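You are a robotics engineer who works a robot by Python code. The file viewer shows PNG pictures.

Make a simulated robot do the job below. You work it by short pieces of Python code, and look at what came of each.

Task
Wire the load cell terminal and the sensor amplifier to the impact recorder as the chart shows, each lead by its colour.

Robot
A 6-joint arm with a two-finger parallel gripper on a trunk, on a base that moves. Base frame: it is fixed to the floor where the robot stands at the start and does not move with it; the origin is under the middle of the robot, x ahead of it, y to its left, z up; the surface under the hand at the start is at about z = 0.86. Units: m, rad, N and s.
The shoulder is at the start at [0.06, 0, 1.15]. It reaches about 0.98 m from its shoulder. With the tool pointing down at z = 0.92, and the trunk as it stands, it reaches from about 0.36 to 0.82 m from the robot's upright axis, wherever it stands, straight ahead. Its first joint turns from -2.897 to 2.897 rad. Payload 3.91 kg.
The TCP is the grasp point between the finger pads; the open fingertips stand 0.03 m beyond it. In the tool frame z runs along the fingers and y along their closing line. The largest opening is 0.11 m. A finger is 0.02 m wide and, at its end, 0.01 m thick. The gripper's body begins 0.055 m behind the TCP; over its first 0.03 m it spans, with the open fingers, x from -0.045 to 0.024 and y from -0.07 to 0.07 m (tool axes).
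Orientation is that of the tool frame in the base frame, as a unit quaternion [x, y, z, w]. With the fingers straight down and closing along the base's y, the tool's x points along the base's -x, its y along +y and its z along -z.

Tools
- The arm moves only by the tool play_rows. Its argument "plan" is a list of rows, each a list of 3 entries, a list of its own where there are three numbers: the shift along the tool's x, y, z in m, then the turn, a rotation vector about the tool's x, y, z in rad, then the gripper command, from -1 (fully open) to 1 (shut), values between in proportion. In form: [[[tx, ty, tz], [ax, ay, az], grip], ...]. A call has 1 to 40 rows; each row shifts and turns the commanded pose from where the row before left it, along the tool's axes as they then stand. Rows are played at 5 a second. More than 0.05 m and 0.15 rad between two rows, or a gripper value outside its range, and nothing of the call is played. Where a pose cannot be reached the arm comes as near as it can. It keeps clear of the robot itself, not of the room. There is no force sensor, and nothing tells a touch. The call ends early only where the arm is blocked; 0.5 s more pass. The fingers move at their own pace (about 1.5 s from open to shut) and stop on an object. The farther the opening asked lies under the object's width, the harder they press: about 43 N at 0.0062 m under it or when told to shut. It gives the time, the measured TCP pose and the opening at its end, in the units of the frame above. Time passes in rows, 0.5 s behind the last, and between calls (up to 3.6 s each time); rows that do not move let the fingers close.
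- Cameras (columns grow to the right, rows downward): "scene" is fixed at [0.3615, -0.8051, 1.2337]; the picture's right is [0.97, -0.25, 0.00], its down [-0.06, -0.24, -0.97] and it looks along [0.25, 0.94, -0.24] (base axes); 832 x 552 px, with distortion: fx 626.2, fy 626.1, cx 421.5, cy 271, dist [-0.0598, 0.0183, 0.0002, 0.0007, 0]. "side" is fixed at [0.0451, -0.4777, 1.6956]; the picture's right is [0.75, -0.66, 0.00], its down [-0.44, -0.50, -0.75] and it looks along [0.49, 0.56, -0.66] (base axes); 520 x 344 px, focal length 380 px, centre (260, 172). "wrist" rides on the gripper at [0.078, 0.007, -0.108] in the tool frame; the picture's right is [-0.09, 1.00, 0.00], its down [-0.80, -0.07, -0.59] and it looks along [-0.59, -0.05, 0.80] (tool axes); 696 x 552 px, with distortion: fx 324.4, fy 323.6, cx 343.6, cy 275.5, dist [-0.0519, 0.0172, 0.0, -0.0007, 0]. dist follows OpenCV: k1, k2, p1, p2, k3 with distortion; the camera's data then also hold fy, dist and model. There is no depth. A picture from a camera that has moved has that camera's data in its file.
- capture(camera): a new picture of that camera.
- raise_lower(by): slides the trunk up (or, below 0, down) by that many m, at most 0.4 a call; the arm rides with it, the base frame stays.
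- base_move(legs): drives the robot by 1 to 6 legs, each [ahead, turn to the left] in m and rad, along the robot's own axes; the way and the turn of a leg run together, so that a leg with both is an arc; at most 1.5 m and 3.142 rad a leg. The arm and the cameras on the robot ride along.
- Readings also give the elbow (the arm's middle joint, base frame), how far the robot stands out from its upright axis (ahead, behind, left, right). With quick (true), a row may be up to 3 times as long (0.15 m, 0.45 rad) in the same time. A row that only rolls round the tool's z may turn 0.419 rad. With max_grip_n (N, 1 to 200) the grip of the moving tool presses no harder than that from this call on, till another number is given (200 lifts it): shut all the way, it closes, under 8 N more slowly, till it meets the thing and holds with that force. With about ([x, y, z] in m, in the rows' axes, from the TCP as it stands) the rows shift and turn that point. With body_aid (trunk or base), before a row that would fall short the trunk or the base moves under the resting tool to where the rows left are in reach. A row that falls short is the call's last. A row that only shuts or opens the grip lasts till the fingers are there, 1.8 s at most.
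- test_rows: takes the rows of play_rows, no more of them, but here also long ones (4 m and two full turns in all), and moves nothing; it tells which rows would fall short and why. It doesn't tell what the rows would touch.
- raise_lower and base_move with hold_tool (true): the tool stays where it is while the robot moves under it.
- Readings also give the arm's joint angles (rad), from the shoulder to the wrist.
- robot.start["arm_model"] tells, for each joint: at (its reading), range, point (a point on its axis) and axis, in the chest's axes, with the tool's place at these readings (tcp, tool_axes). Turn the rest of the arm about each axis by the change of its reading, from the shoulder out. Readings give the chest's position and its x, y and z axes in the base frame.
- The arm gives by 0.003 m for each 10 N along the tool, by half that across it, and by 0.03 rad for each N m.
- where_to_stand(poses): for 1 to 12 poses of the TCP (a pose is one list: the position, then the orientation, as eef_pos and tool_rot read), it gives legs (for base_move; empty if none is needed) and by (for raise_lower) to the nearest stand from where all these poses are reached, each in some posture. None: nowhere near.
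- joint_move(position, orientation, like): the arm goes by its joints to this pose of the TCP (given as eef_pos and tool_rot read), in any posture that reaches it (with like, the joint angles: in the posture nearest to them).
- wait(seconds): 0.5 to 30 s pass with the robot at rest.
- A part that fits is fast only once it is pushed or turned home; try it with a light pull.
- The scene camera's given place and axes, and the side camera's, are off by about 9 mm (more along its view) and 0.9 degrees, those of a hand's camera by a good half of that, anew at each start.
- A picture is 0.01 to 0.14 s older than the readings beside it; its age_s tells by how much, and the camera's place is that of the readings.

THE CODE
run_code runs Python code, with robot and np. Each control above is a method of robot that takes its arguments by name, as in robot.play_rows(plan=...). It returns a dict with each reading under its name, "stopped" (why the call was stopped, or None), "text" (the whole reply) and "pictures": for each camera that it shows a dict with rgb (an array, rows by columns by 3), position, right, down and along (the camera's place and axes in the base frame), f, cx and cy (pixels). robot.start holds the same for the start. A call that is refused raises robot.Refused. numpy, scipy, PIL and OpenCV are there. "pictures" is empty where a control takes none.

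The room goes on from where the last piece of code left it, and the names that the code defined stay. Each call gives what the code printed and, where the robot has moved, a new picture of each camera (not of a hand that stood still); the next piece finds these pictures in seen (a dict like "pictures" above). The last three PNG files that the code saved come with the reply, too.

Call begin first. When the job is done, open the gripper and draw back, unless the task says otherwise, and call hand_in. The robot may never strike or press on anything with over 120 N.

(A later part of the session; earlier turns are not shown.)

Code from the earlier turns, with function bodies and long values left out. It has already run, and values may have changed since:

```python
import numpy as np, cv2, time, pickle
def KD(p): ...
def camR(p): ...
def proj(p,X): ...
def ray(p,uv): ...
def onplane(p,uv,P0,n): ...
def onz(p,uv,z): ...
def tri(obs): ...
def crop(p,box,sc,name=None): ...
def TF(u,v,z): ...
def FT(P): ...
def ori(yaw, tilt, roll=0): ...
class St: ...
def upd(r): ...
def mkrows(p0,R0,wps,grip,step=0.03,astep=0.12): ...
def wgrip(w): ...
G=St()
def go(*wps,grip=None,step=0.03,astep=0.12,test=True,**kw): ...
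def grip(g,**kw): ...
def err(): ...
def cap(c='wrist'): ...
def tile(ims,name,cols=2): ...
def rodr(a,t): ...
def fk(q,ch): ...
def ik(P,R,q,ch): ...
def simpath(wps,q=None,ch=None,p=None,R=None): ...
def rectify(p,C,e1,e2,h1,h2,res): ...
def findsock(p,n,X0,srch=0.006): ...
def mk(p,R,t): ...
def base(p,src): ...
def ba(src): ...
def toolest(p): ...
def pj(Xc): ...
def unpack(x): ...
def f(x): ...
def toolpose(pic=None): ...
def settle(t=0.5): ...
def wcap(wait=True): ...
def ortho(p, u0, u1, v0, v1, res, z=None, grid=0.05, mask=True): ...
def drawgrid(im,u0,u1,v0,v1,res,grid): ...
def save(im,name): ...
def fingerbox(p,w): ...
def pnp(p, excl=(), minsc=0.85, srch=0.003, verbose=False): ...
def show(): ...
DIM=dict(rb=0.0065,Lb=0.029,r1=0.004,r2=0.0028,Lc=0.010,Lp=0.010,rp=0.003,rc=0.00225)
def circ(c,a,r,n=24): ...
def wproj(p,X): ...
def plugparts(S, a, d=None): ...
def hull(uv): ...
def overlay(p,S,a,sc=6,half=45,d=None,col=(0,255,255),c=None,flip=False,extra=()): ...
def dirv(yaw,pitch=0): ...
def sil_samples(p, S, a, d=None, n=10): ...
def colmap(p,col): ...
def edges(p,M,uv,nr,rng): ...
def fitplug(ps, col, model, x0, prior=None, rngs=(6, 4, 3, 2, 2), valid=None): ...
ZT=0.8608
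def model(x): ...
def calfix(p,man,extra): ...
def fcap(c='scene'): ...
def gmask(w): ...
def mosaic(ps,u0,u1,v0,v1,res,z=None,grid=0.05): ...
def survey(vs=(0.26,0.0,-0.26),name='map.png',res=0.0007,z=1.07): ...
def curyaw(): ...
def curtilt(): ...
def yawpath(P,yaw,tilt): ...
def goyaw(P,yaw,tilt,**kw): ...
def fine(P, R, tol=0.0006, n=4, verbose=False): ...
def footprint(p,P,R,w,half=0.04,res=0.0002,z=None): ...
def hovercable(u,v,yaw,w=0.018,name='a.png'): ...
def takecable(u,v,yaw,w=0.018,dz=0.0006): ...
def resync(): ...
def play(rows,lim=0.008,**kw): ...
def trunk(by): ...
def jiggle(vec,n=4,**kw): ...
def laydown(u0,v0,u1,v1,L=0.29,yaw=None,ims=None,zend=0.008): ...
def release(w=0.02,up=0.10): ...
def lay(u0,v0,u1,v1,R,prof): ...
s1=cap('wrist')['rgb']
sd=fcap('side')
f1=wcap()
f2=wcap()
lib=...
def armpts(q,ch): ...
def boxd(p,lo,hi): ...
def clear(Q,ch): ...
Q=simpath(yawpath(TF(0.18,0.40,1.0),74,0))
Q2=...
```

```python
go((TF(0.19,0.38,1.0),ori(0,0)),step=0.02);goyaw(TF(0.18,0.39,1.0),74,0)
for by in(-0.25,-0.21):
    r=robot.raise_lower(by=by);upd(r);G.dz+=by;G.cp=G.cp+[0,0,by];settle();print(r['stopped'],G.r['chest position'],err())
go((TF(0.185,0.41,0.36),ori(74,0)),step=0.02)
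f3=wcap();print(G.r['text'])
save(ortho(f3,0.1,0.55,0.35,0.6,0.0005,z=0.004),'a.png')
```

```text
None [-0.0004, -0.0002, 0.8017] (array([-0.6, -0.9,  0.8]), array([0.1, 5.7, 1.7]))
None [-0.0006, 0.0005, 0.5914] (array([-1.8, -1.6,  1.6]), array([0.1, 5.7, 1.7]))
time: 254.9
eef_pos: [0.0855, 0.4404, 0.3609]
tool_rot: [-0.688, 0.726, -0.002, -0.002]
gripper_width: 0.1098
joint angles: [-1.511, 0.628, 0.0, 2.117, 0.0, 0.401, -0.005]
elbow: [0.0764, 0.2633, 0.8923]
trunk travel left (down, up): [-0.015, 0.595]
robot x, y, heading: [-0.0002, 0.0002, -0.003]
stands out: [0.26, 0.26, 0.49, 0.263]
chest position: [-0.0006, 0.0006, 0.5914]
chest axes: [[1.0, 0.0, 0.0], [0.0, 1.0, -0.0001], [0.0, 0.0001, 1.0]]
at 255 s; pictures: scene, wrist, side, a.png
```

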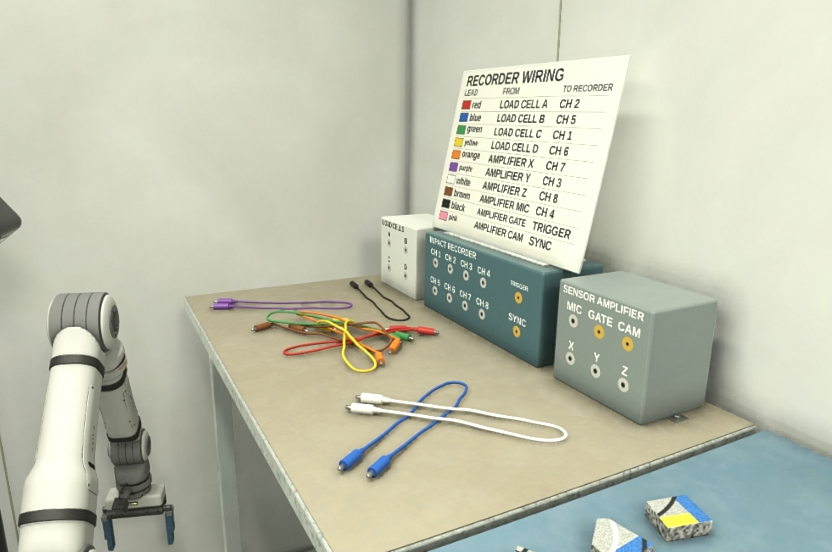

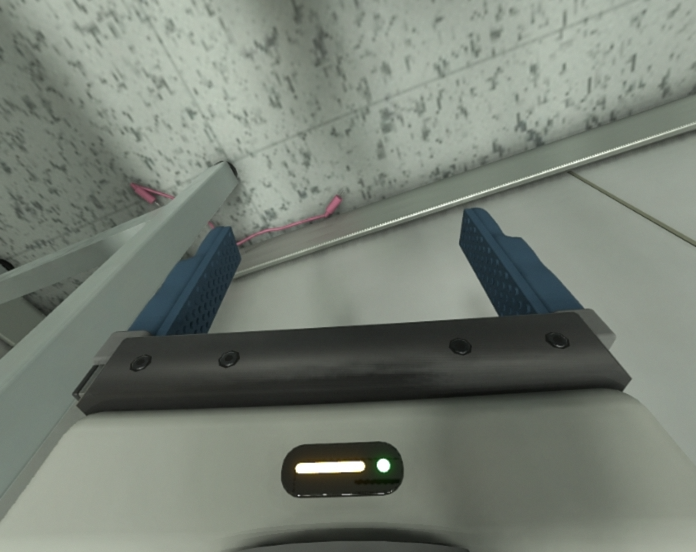

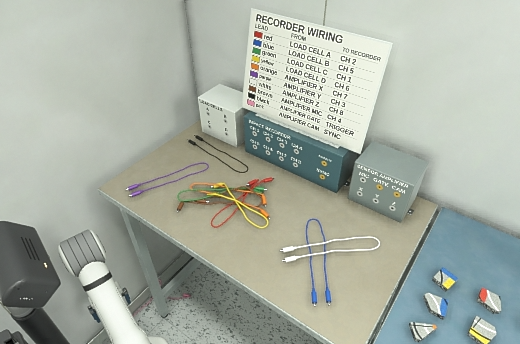

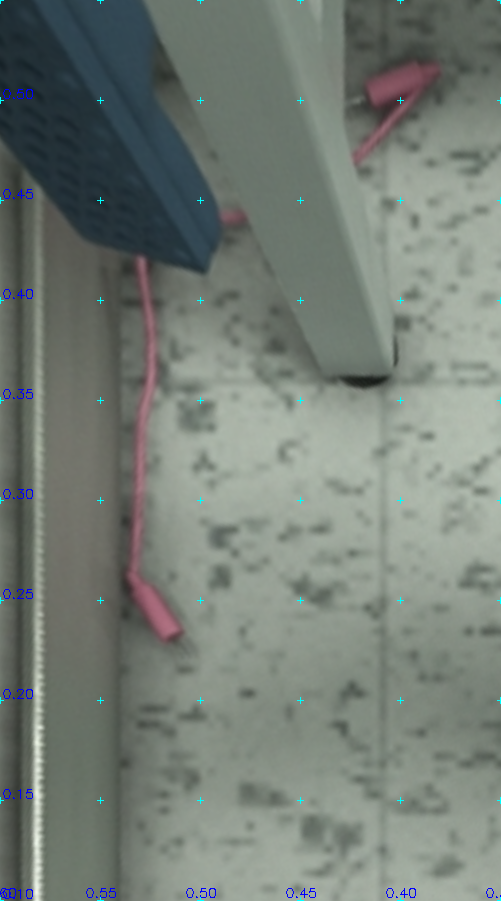

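```python
ch=G.r['chest position']
w1=[(TF(0.190,0.44,0.25),ori(74,15)),(TF(0.196,0.462,0.17),ori(74,32))]
w2=[(TF(0.225,0.485,0.085),ori(58,38))]
Q=simpath(w1+w2);print(np.round(Q[::2],2),clear(Q,ch))
go(*w1,step=0.012,astep=0.05);print(G.q,err())
go(*w2,step=0.012,astep=0.05);print(G.q,err())
f4=wcap()
```

```text
[[-1.51  0.67  2.13  0.    0.3  -0.01]
 [-1.51  0.75  2.14  0.01  0.12 -0.02]
 [-1.51  0.85  2.13 -0.02 -0.06  0.02]
 [-1.51  0.95  2.12 -0.01 -0.25  0.  ]
 [-1.51  1.05  2.11 -0.   -0.45 -0.  ]
 [-1.51  1.16  2.07 -0.   -0.65 -0.  ]
 [-1.53  1.26  1.98  0.11 -0.7   0.01]
 [-1.54  1.36  1.88  0.22 -0.74  0.03]] {'wall': np.float64(0.019), 'top': np.float64(0.084), 'leg': np.float64(0.053), 'floor': np.float64(0.096), 'base': np.float64(0.066)}
[-1.515  1.161  0.     2.079 -0.009 -0.651  0.005] (array([-1.3, -3.7, -0.1]), array([-2.5,  5.5,  1.6]))
[-1.55   1.412  0.     1.827  0.276 -0.754  0.042] (array([-1.6, -1.2, -1. ]), array([-3.7,  0.9, -2.7]))
at 261 s; pictures: scene, wrist, side
```

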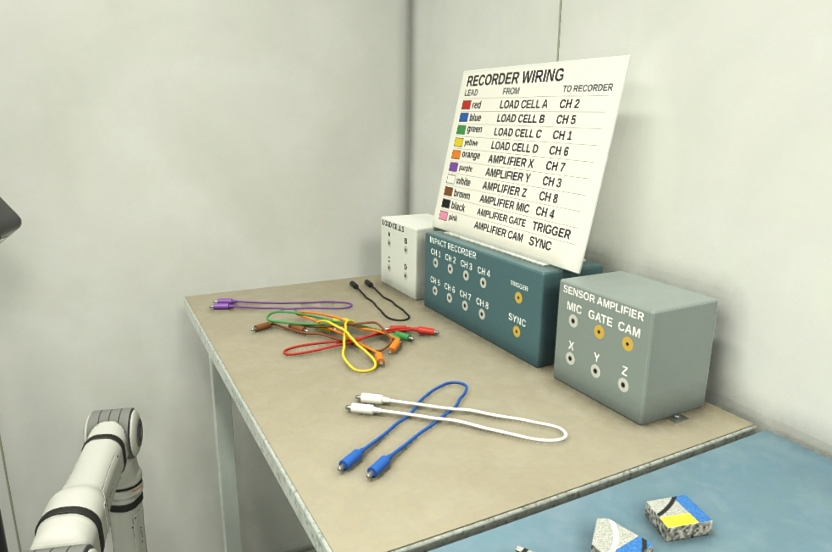

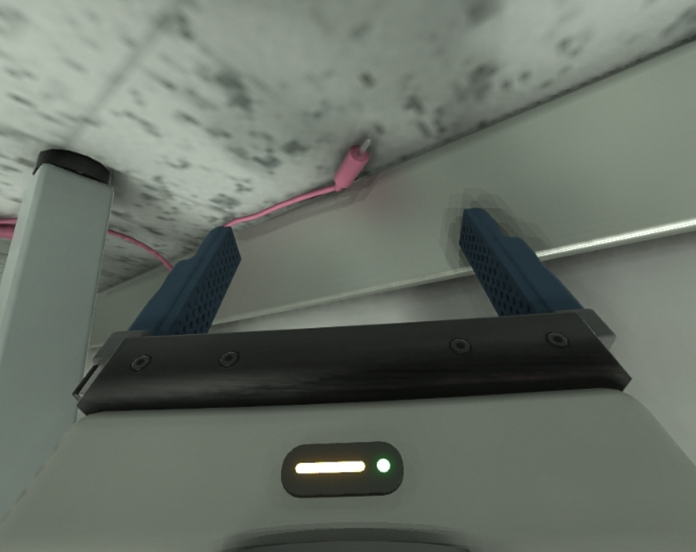

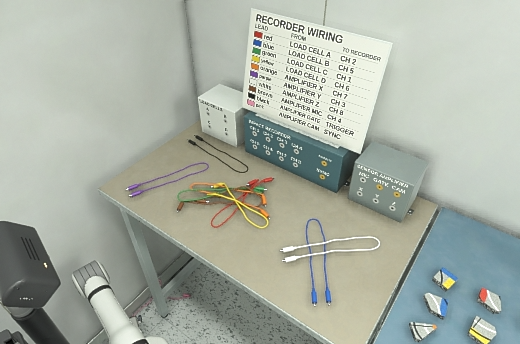

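```python
grip(wgrip(0.03));f5=wcap()
def model(x): return TF(x[0]*1e-3,x[1]*1e-3,x[2]*1e-3),dirv(x[3]),dict(DIM,Lp=0.014,rp=0.00175)
x,q=fitplug([f3,f5],'pink',model,[232,512,6,216]);print(x,q)
print('skirting',FT(onz(f5,[(500,120),(420,153),(650,58)],0.0)))
tile([overlay(p,*model(x)[:2],sc=6,half=40,d=model(x)[2]) for p in(f3,f5)],'a.png')
```

```text
[231.8367 513.8368   4.9947 213.5803] (0.3, 58, 80)
skirting [[ 0.1586  0.5425  0.    ]
 [ 0.2048  0.5422  0.    ]
 [ 0.0962  0.5432 -0.    ]]
at 263 s; pictures: scene, wrist, side, a.png
```

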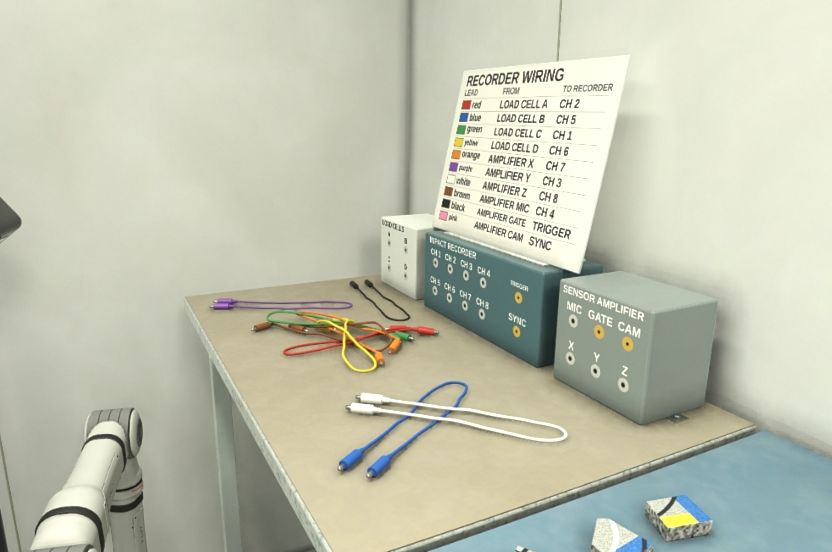

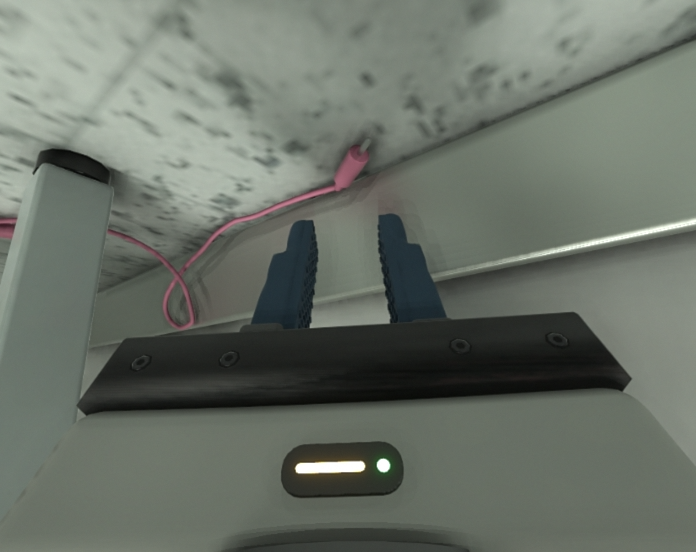

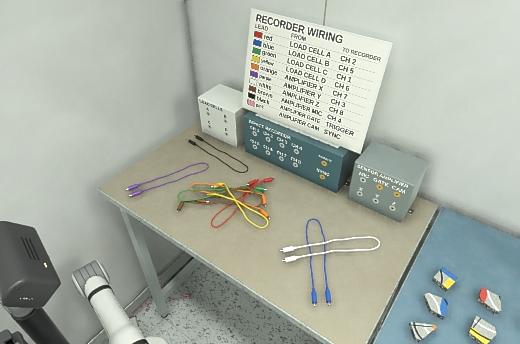

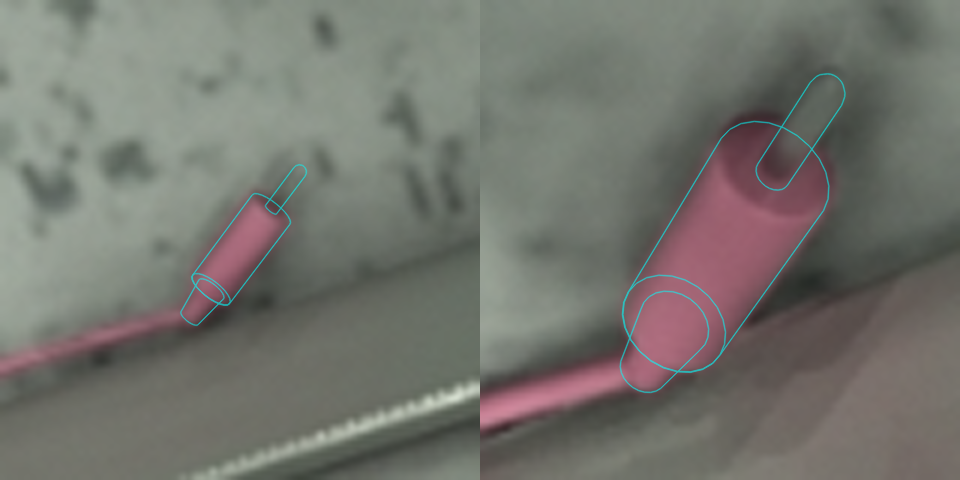

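```python
R=ori(58,42);corner=TF(0.2385,0.516,0.002);P=corner-R@[0.01,0,0.03]
Q=simpath([(P+[0,0,0.025],R),(P,R)]);print(clear(Q,G.r['chest position']),Q[-1])
go((P+[0,0,0.025],R),grip=wgrip(0.026),step=0.012);print(fine(P+[0,0,0.025],R,0.001,3))
go((G.cp-[0,0,0.022],R),step=0.005);print(fine(P,R,0.0008,3),err())
f6=wcap();save(overlay(f6,*model(x)[:2],sc=5,half=70,d=model(x)[2]),'a.png')
```

```text
{'wall': np.float64(0.003), 'top': np.float64(0.154), 'leg': np.float64(0.054), 'floor': np.float64(0.032), 'base': np.float64(0.086)} [-1.5515  1.5678  1.6373  0.2922 -0.7936  0.0272]
[ 0.4  0.4 -1.2]
[-0.8 -0.1  0.2] (array([-0.4, -4.1, -0.4]), array([-3.8,  6.7,  1.5]))
at 273 s; pictures: scene, wrist, side, a.png
```

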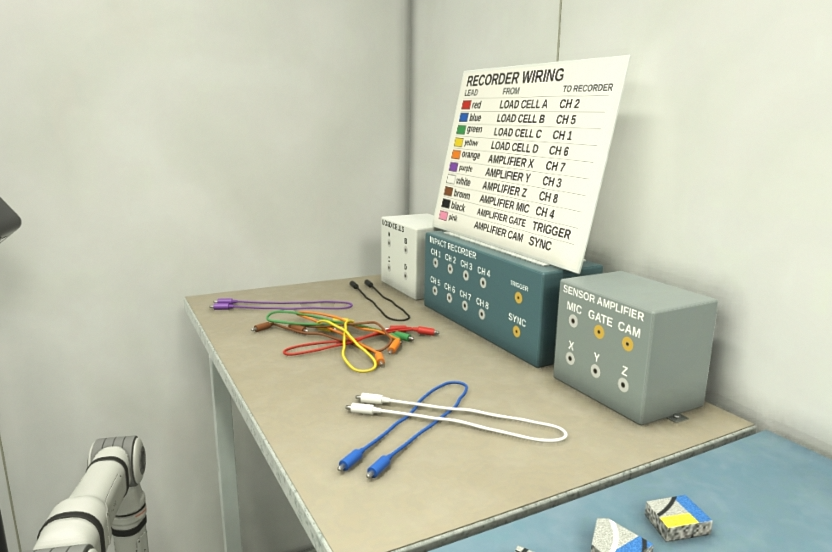

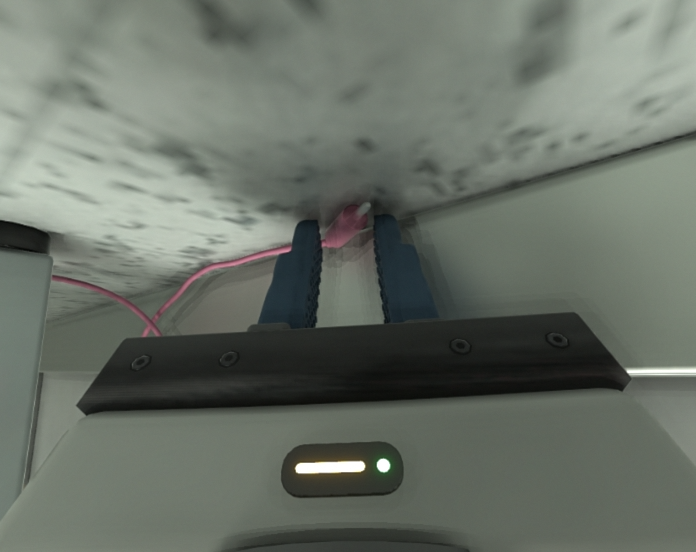

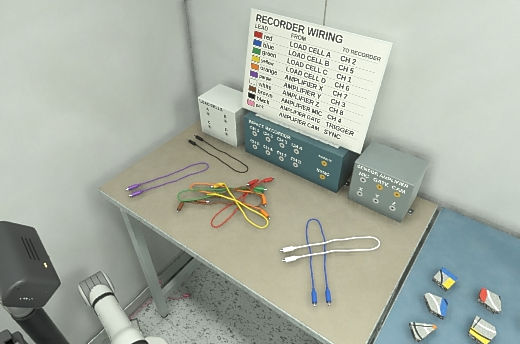

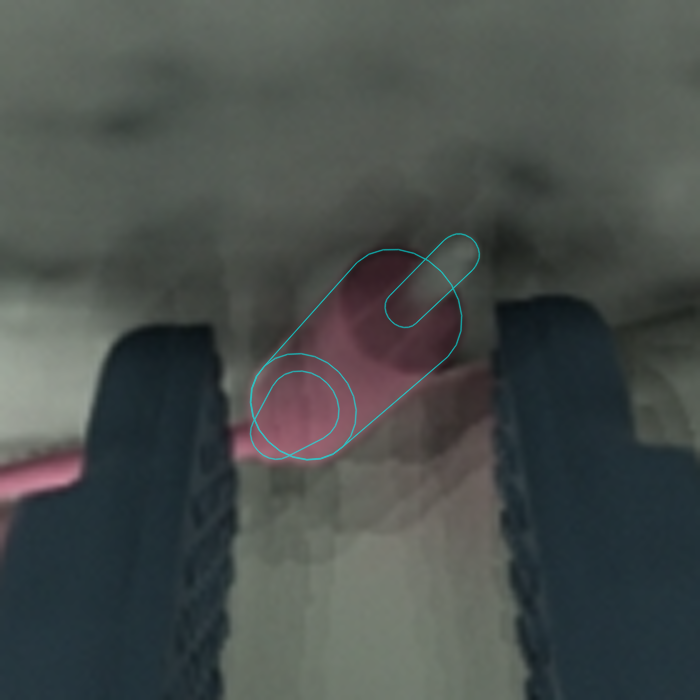

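```python
go((G.cp+TF(0,-0.0005,-0.0015),R),test=False);settle();print(FT(toolpose()[0]+R@[0.01,0,0.03]))
grip(1);settle();print(G.w)
go((G.cp+TF(-0.01,-0.02,0.03),R),step=0.008);settle();print(G.w,err())
f7=wcap();crop(f7,(270,150,430,290),5,'a.png');
```

```text
[0.2391 0.5158 0.0013]
0.0111
0.011 (array([-1.3, -3.5, -0.2]), array([-2.1,  4.8,  2.6]))
at 278 s; pictures: scene, wrist, side, a.png
```

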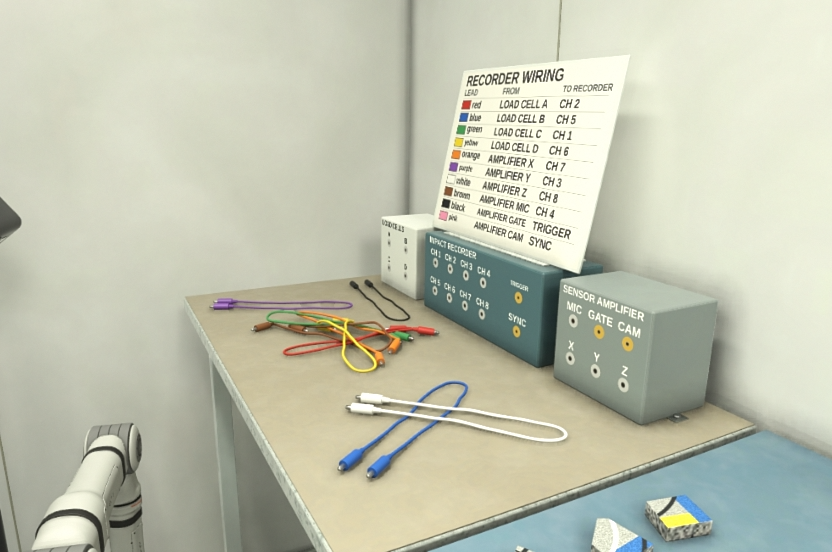

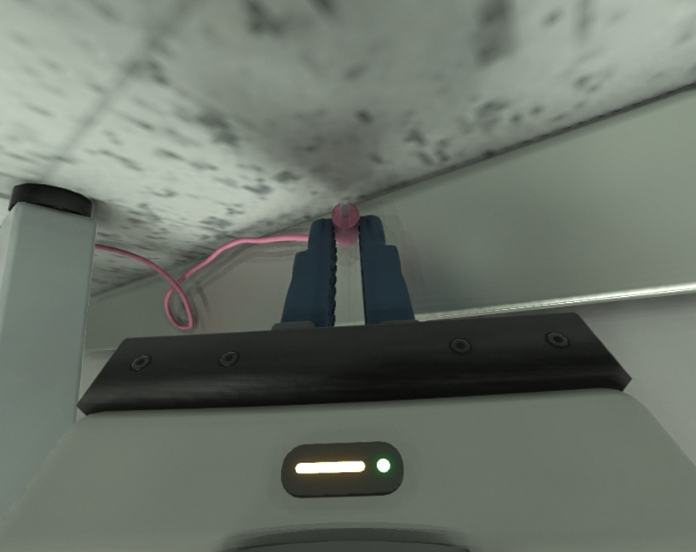

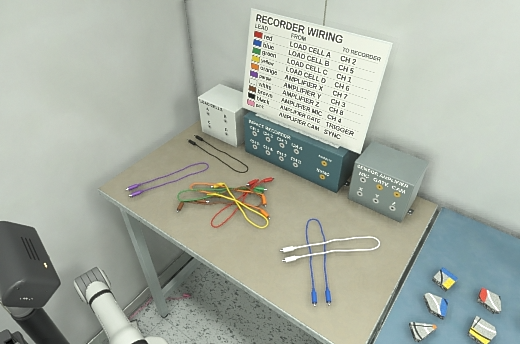

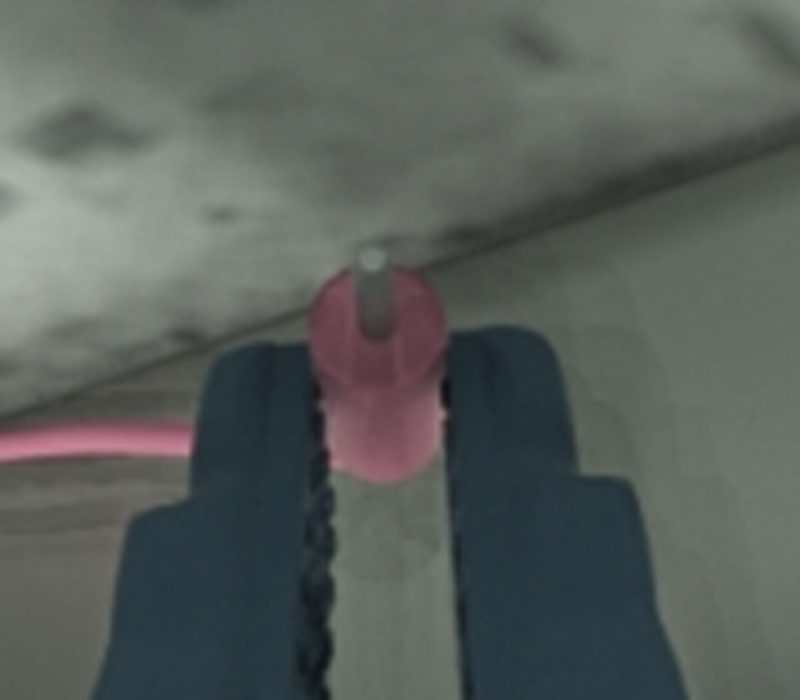

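```python
def pol(az,r,z,t): return (np.array([0.06,0,0])+TF(r*np.cos(np.radians(az)),r*np.sin(np.radians(az)),z),ori(az,t))
ch=G.r['chest position']
w=[pol(76,0.49,0.14,32),pol(85,0.485,0.15,32),pol(94,0.48,0.16,32)]
w2=[pol(94,0.46,0.25,15),pol(94,0.44,0.36,0),pol(94,0.43,0.48,-5)]
Q=simpath(w+w2);print(clear(Q,ch),np.round(Q[::5],2))
go(*w,step=0.012,astep=0.05);settle();a=cap('wrist')['rgb'];print(G.w,err())
go(*w2,step=0.012,astep=0.05);settle();print(G.w,err(),G.q)
save(a[:340],'a.png')
```

```text
{'wall': np.float64(0.026), 'top': np.float64(0.108), 'leg': np.float64(0.063), 'floor': np.float64(0.082), 'base': np.float64(0.035)} [[-1.56  1.44  1.83  0.23 -0.82  0.04]
 [-1.59  1.23  2.04 -0.   -0.69 -0.  ]
 [-1.79  1.2   2.08 -0.   -0.7  -0.  ]
 [-1.87  1.    2.15 -0.   -0.39 -0.  ]
 [-1.87  0.75  2.16  0.    0.1  -0.  ]
 [-1.87  0.55  2.12 -0.    0.49 -0.  ]
 [-1.87  0.38  2.08 -0.    0.77 -0.  ]]
0.011 (array([ 0.4, -2.6,  0.2]), array([-1.8,  0.6,  0.8]))
0.011 (array([-0.6, -3.4,  1.2]), array([-1. , -4.5,  1.6])) [-1.869  0.375  0.     2.084  0.002  0.768  0.002]
at 291 s; pictures: scene, wrist, side, a.png
```

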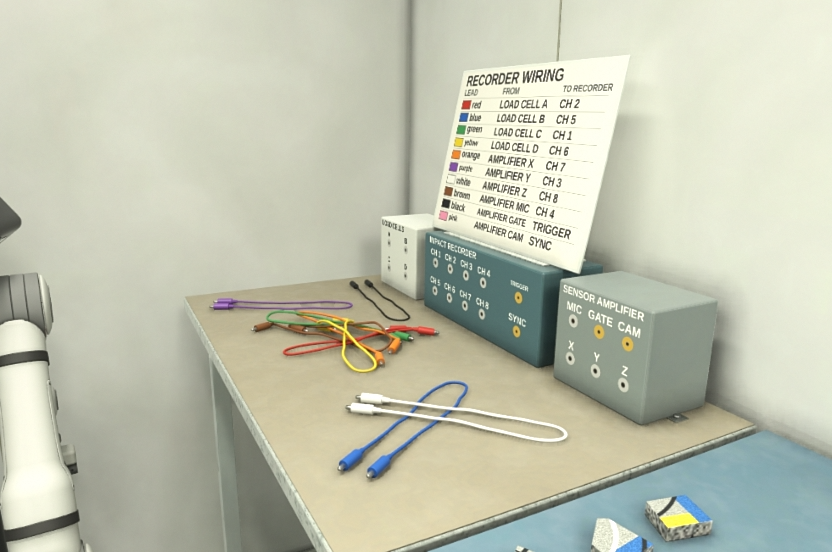

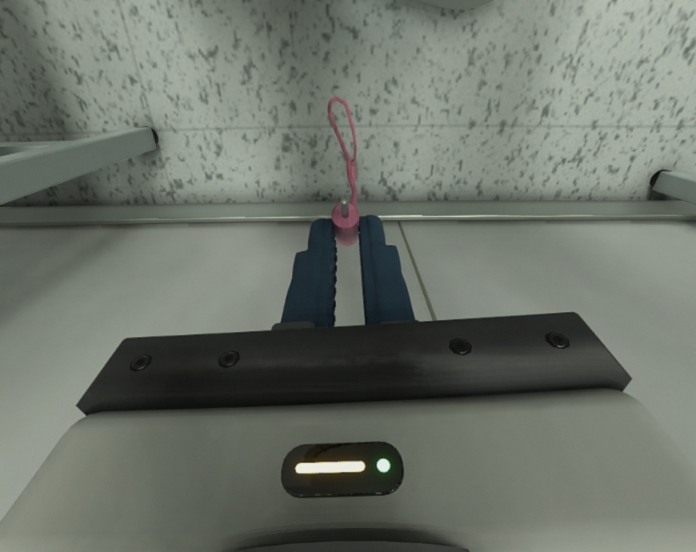

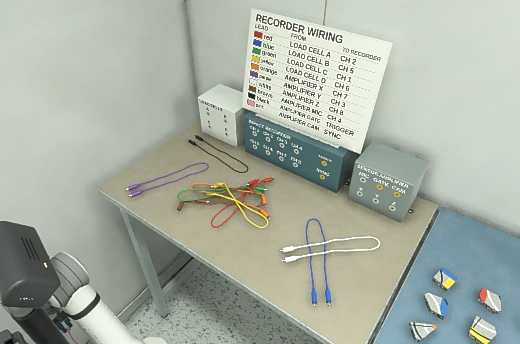

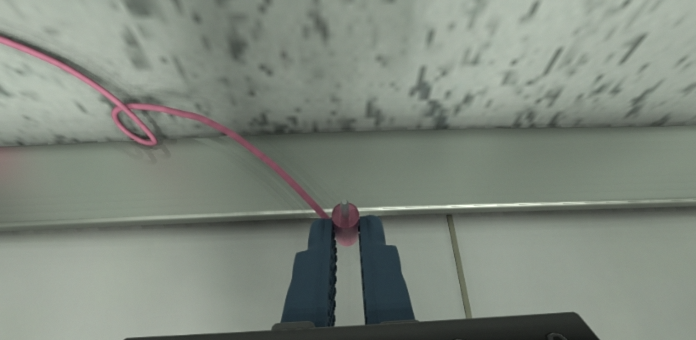

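```python
go(pol(86,0.42,0.58,0),step=0.015,astep=0.05)
for by in(0.3,0.26):
    r=robot.raise_lower(by=by);upd(r);G.dz+=by;G.cp=G.cp+[0,0,by];settle();print(r['stopped'],G.r['chest position'],err(),G.w)
w=[pol(80,0.42,1.30,0),pol(72,0.42,1.43,5)]
Q=simpath(w);print(clear(Q,G.r['chest position']),Q[-1])
go(*w,step=0.015,astep=0.05);settle(2);print(G.w)
```

```text
None [-0.0007, -0.0004, 0.887] (array([-0.7, -2.2, -1. ]), array([-1.5,  1.3,  1.7])) 0.0109
None [0.0002, 0.0004, 1.1487] (array([ 0. , -2.3,  0.1]), array([-1.5,  1.3,  1.7])) 0.0109
{'wall': np.float64(0.08), 'top': np.float64(0.314), 'leg': np.float64(0.446), 'floor': np.float64(1.074), 'base': np.float64(0.804)} [-1.4843  0.0054  1.4353 -0.0001  1.6138  0.0004]
0.0109
at 313 s; pictures: scene, wrist, side
```

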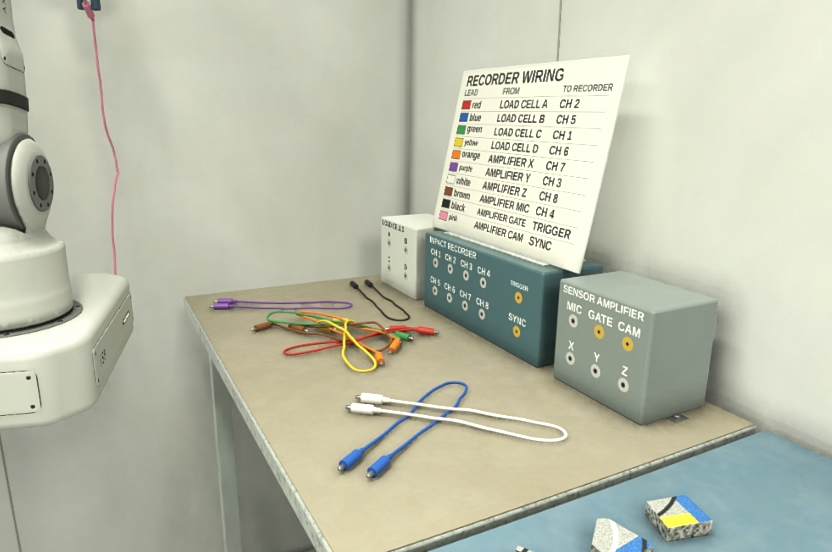

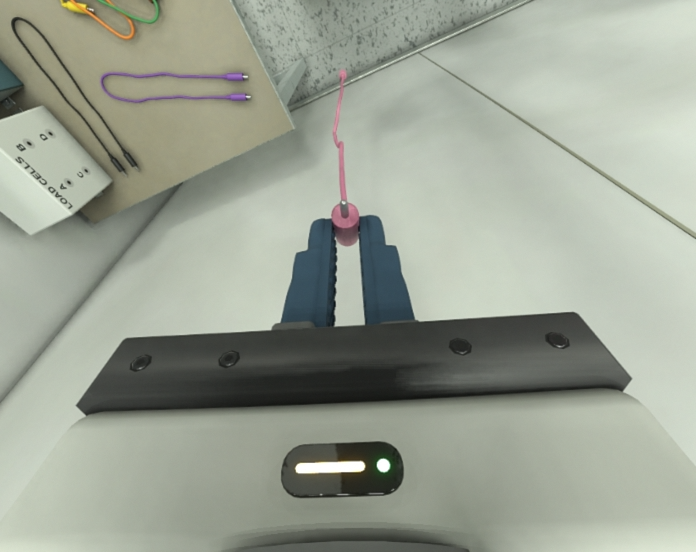

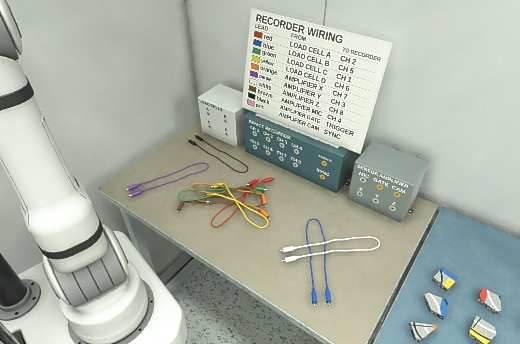

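```python
w=[pol(66,0.43,1.52,35)]+[pol(a,0.44,1.53,42) for a in(55,40,25,10,-5)]+[pol(-8,0.57,1.50,42)]
Q=simpath(w);print(clear(Q,G.r['chest position']),np.round(Q[::8],2))
go(*w,step=0.012,astep=0.04);settle(4);print(G.w,FT(G.cp))
```

```text
{'wall': np.float64(0.102), 'top': np.float64(0.314), 'leg': np.float64(0.515), 'floor': np.float64(1.074), 'base': np.float64(0.804)} [[-1.47 -0.02  1.44 -0.    1.57  0.  ]
 [-1.3  -0.19  1.49 -0.    1.19 -0.  ]
 [-0.97 -0.21  1.51  0.    1.11 -0.  ]
 [-0.62 -0.21  1.51 -0.    1.11 -0.  ]
 [-0.27 -0.21  1.52  0.    1.11 -0.  ]
 [-0.1   0.01  1.36  0.    1.04 -0.01]]
0.0109 [ 0.6229 -0.0928  1.5   ]
at 334 s; pictures: scene, wrist, side
```

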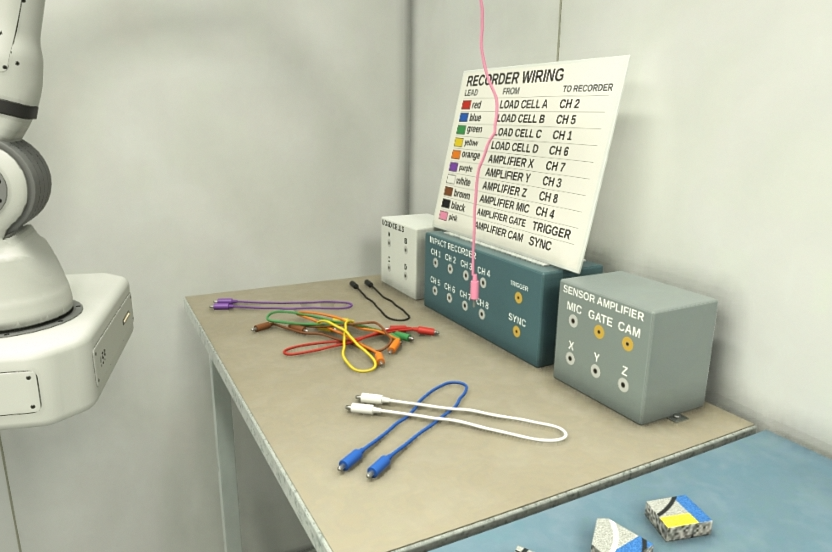

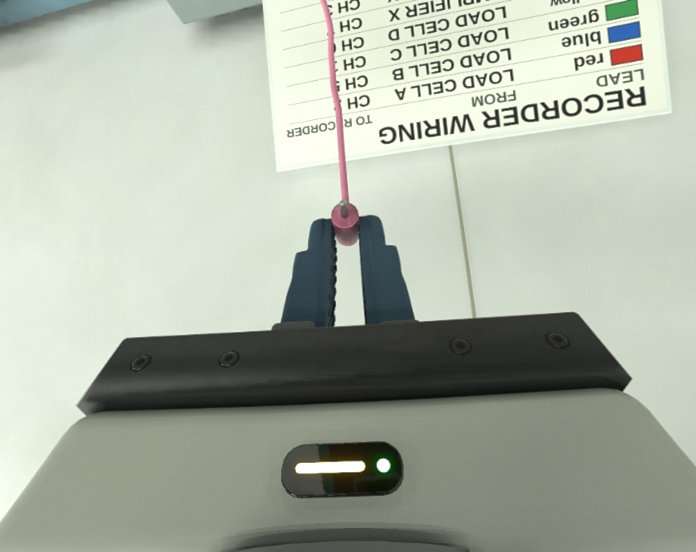

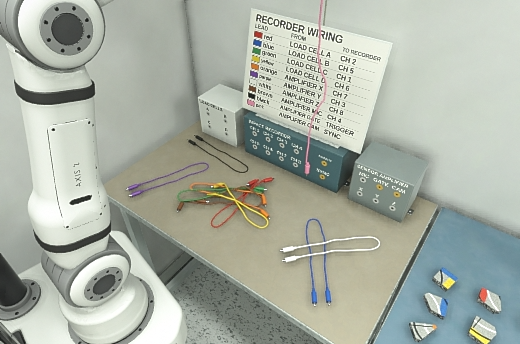

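```python
X,e=tri([(fcap('scene'),np.array([474,306])),(fcap('side'),np.array([308,180]))]);print(FT(X),e)
R=G.cR;drop=X[2]-ZT
go((TF(0.635,-0.10,1.5-drop+0.005),R),step=0.01);settle(2)
z0=1.5-drop
go((TF(0.605,-0.10,z0-0.02),R),(TF(0.55,-0.10,z0-0.06),R),(TF(0.48,-0.10,z0-0.14),R),step=0.01);settle()
print(G.q)
trunk(-0.2);print(G.q)
```

```text
[ 0.6546 -0.1203  0.9522] [array([-1.9,  1.4]), array([ 0.8, -0.9])]
[ 0.014 -0.225  0.     2.239  0.175  0.408 -0.239]
trunk [0.0006, 0.0001, 0.9497] (array([ 1.5, -2.8,  1.7]), array([-0.4,  4.1, -4.4]))
[ 0.014 -0.262  0.     1.728  0.084  0.951 -0.127]
at 355 s; pictures: scene, wrist, side
```

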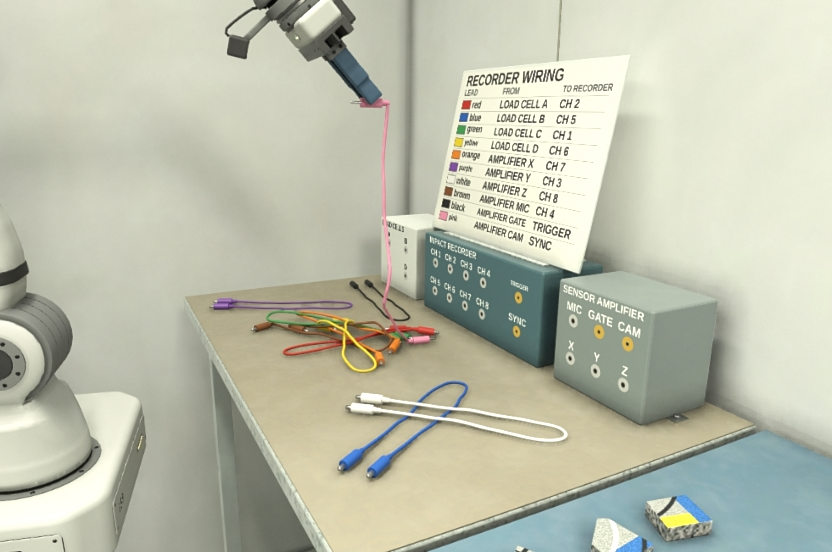

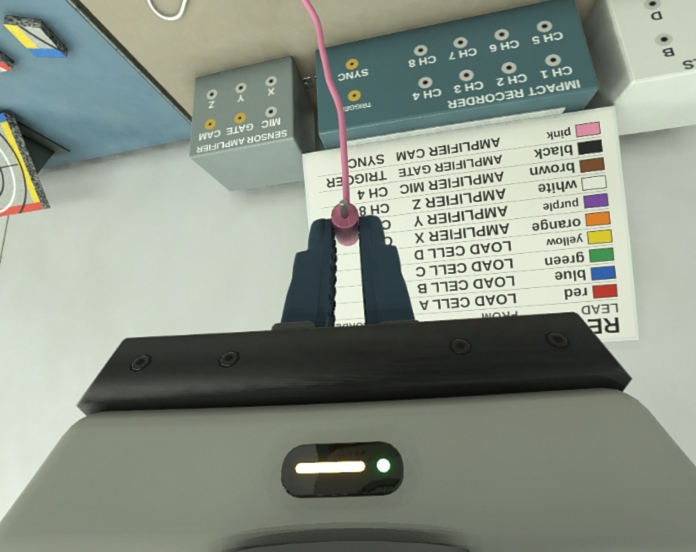

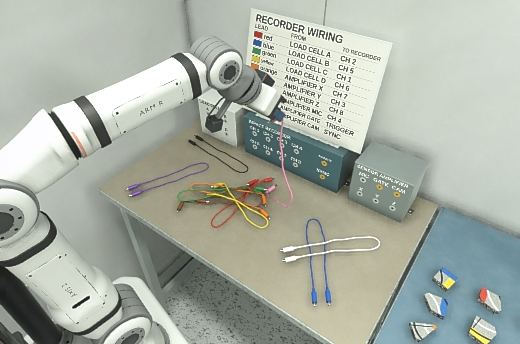

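```python
trunk(-0.07)
goyaw(TF(0.50,-0.22,1.20),20,35,step=0.012,astep=0.05)
goyaw(TF(0.50,-0.31,1.10),50,25,step=0.012,astep=0.05);settle()
print(G.q)
```

```text
trunk [-0.0009, 0.0003, 0.8792] (array([ 1.5, -2.7,  1.3]), array([-0.4,  4.1, -4.4]))
[ 0.525  0.328  0.     1.234  0.431  1.6   -1.618]
at 363 s; pictures: scene, wrist, side
```

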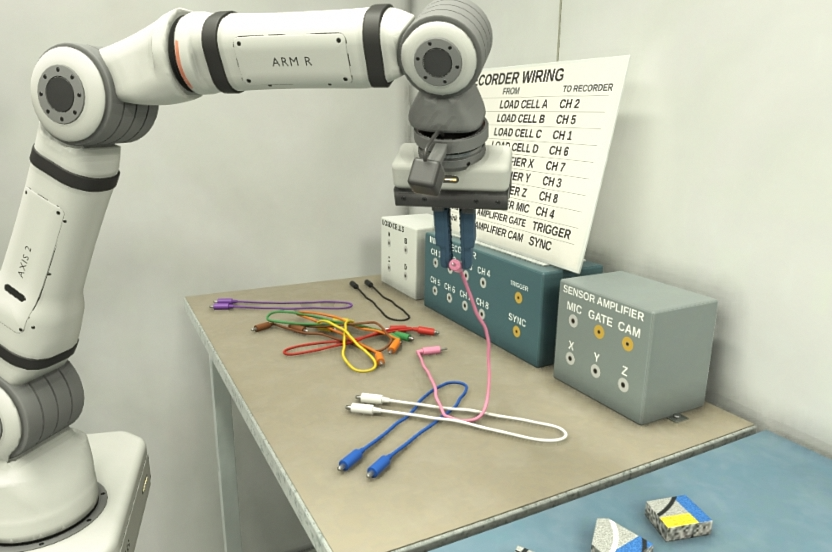

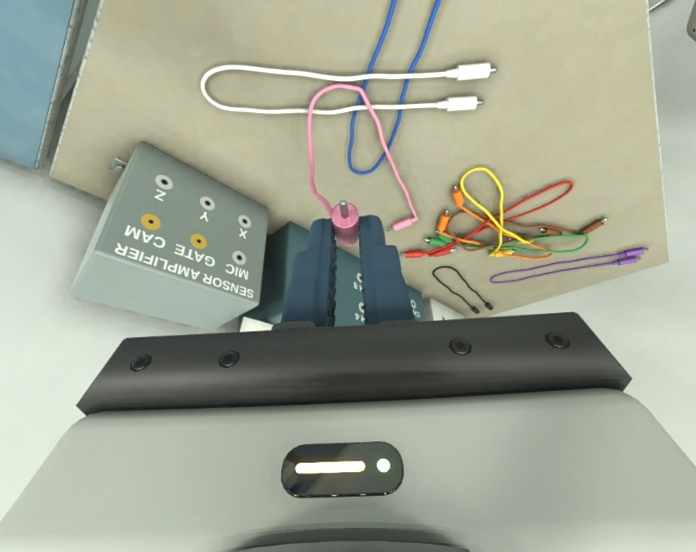

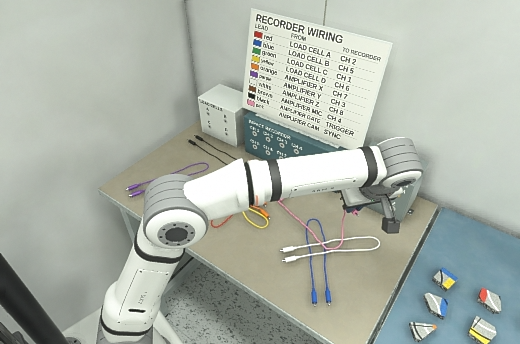

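```python
goyaw(TF(0.49,-0.20,1.04),-10,25,step=0.012,astep=0.06)
goyaw(TF(0.48,-0.09,0.96),-80,32,step=0.012,astep=0.06)
R=ori(-80,40);go((TF(0.495,-0.085,ZT+0.004)-R@[0.01,0,0.03],R),step=0.01);settle()
print(G.q,err())
```

```text
[-0.384  0.19   0.     2.093 -0.84   1.035  2.063] (array([ 0.8, -4.5, -0.1]), array([ 0.9,  2.2, -2.8]))
at 375 s; pictures: scene, wrist, side
```

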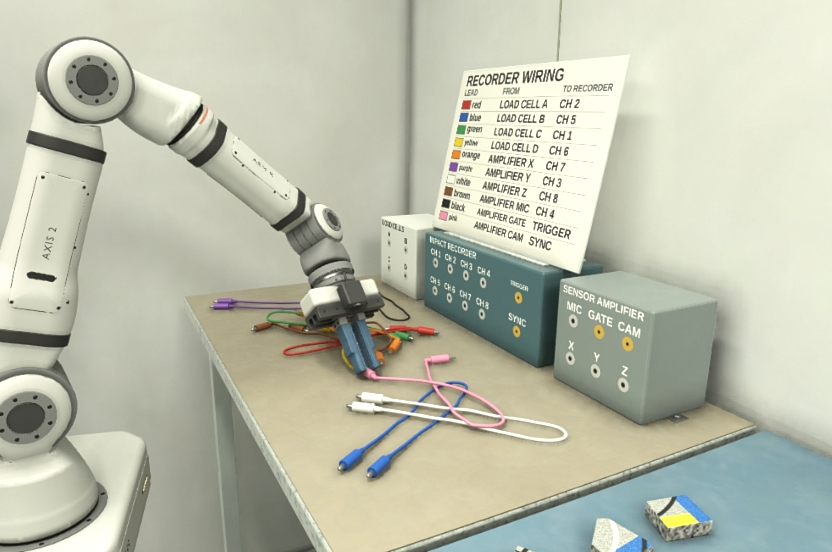

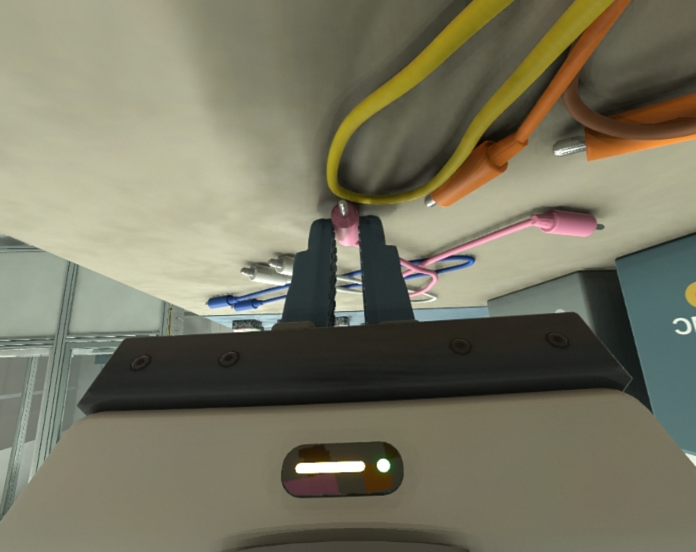

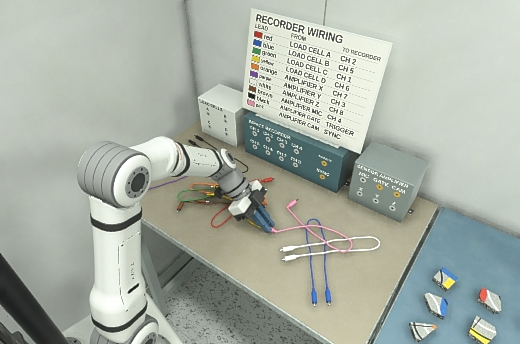

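```python
release(0.022)
survey();
```

```text
at 392 s; pictures: scene, wrist, side, map.png
```

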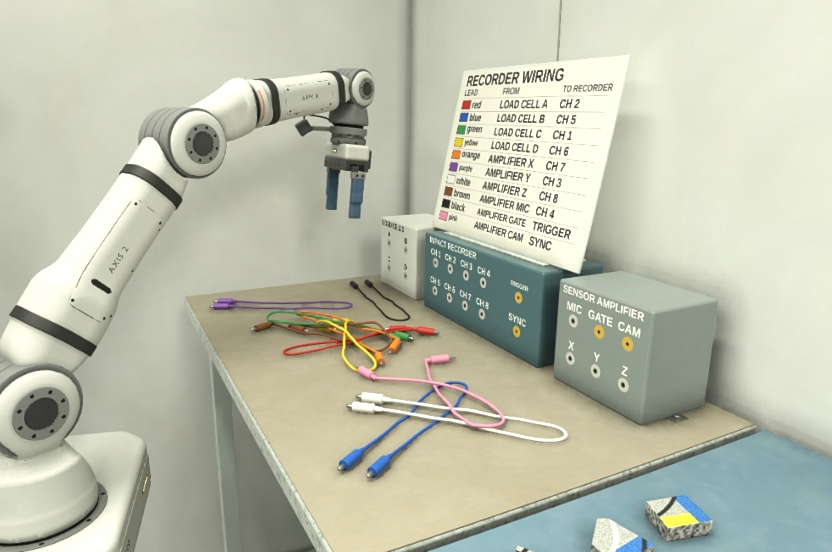

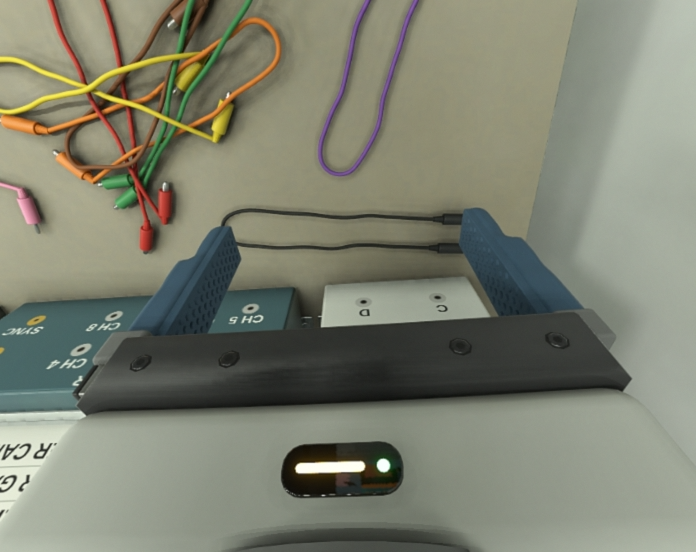

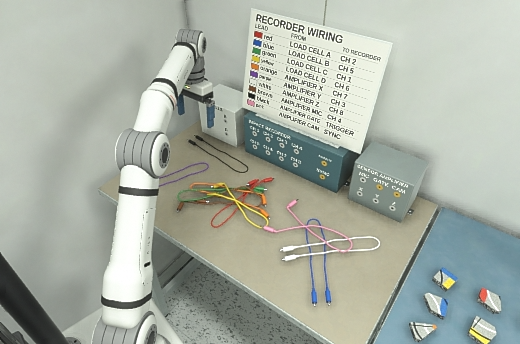

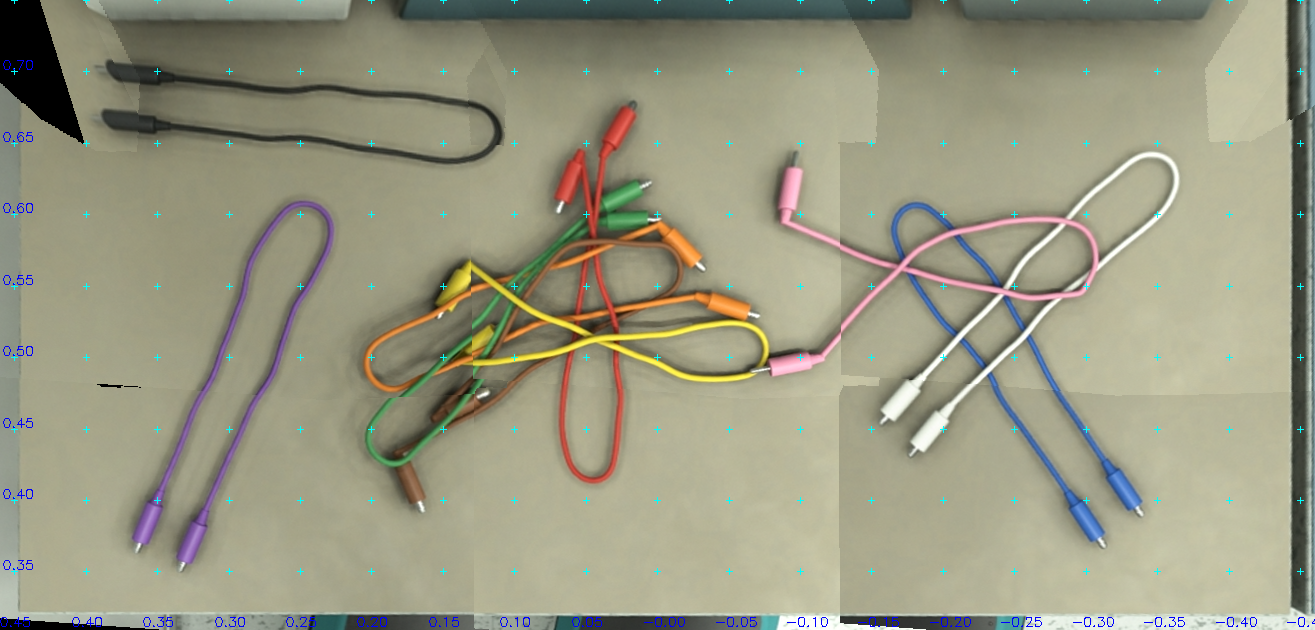

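```python
lib = r'''
TILT=30;BACK=0.0225
def dims(col): return dict(DIM,Lp=0.014,rp=0.00175) if col in('pink','black') else dict(DIM)
def grasppose(S,yaw,tilt=None,dz=0.001,back=None):
    tilt=TILT if tilt is None else tilt;back=BACK if back is None else back
    R=ori(yaw,tilt);c=S-dirv(yaw)*back;c[2]=max(ZT+dz,c[2]-0.0055) if S[2]>ZT+0.009 else ZT+dz
    return c-R@[0.01,0,0.03],R
def aim(col,u,v,yaw,tilt=None,w=0.026,name='a.png',z0=6):
    tilt=TILT if tilt is None else tilt
    if G.cp[2]<0.99: go((np.r_[G.cp[:2],1.0],G.cR))
    S=TF(u,v,ZT+0.006);C=S-dirv(yaw)*0.0135
    goyaw(C+[0,0,max(G.cp[2]-C[2],0.14)],yaw,0,grip=wgrip(0.07));go((C+[0,0,0.095]+dirv(yaw)*0.02*(u<0.64),ori(yaw,0)));p1=wcap()
    d=dims(col)
    def model(x): return TF(x[0]*1e-3,x[1]*1e-3,ZT+x[2]*1e-3),dirv(x[3],x[4]),d
    x,q=fitplug([p1],col,model,[u*1e3,v*1e3,z0,yaw,0],prior=[10,10,0.3,20,1],rngs=(9,6,4,3,2))
    P,R=grasppose(model(x)[0],x[3],tilt);go((P+[0,0,0.04],R),grip=wgrip(0.05));p2=wcap()
    x,q=fitplug([p1,p2],col,model,[x[0],x[1],z0,x[3],0],prior=[10,10,3,20,8],rngs=(5,3,2,2))
    G.t=dict(col=col,S=model(x)[0],a=model(x)[1],yaw=x[3],pitch=x[4],d=d,tilt=tilt,w=w,p1=p1,p2=p2)
    print(col,'fit',np.round(x,1),q)
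    P,R=grasppose(G.t['S'],x[3],tilt)
    if name: tile([overlay(p,*model(x)[:2],sc=4,half=50,d=d,flip=True) for p in(p1,p2)]+[footprint(p1,P,R,w,z=ZT+0.005)[:400,:400]],name,3)
def take(w=None,dz=0.0012,back=None):
    t=G.t;w=w or t['w'];P,R=grasppose(t['S'],t['yaw'],t['tilt'],dz,back)
    go((P+[0,0,0.02],R),grip=wgrip(w),step=0.015);grip(wgrip(w));fine(P+[0,0,0.02],R,0.001,2)
    go((G.cp-[0,0,0.0185],R),step=0.005);e=fine(P,R,0.0007,3)
    grip(1);p=wcap()
    t['pg']=p;t['h0']=p['R'].T@(t['S']-p['P']);t['a0']=p['R'].T@t['a'];t['pit0']=np.degrees(np.arctan2(t['a0'][2],-t['a0'][0]))
    t['h0'][1]=0;t['w0']=G.w
    print('pos err',e,'width',G.w,'in hand',np.round(t['h0']*1e3,1),round(t['pit0'],1))
def handmodel(p,d):
    def model(x):
        pt,yw=np.radians(x[3]),np.radians(x[4]);a=np.array([-np.cos(pt)*np.cos(yw),np.sin(yw),np.sin(pt)*np.cos(yw)])
        return p['P']+p['R']@(x[:3]*1e-3),p['R']@a,d
    return model
def inhand(p,prior=(1.5,1,1.5,3,2)):
    t=G.t;m=handmodel(p,t['d'])
    x,q=fitplug([p],t['col'],m,np.r_[t['h0']*1e3,t['pit0'],0],prior=prior,rngs=(4,3,2,2))
    return x,q
'''
open('lib13.py','w').write(lib); exec(lib)
aim('pink',0.633,-0.0955,-8)
```

```text
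pink fit [630.9 -94.5   5.8 -12.    2.3] (0.53, 34, 80)
at 398 s; pictures: scene, wrist, side, a.png
```

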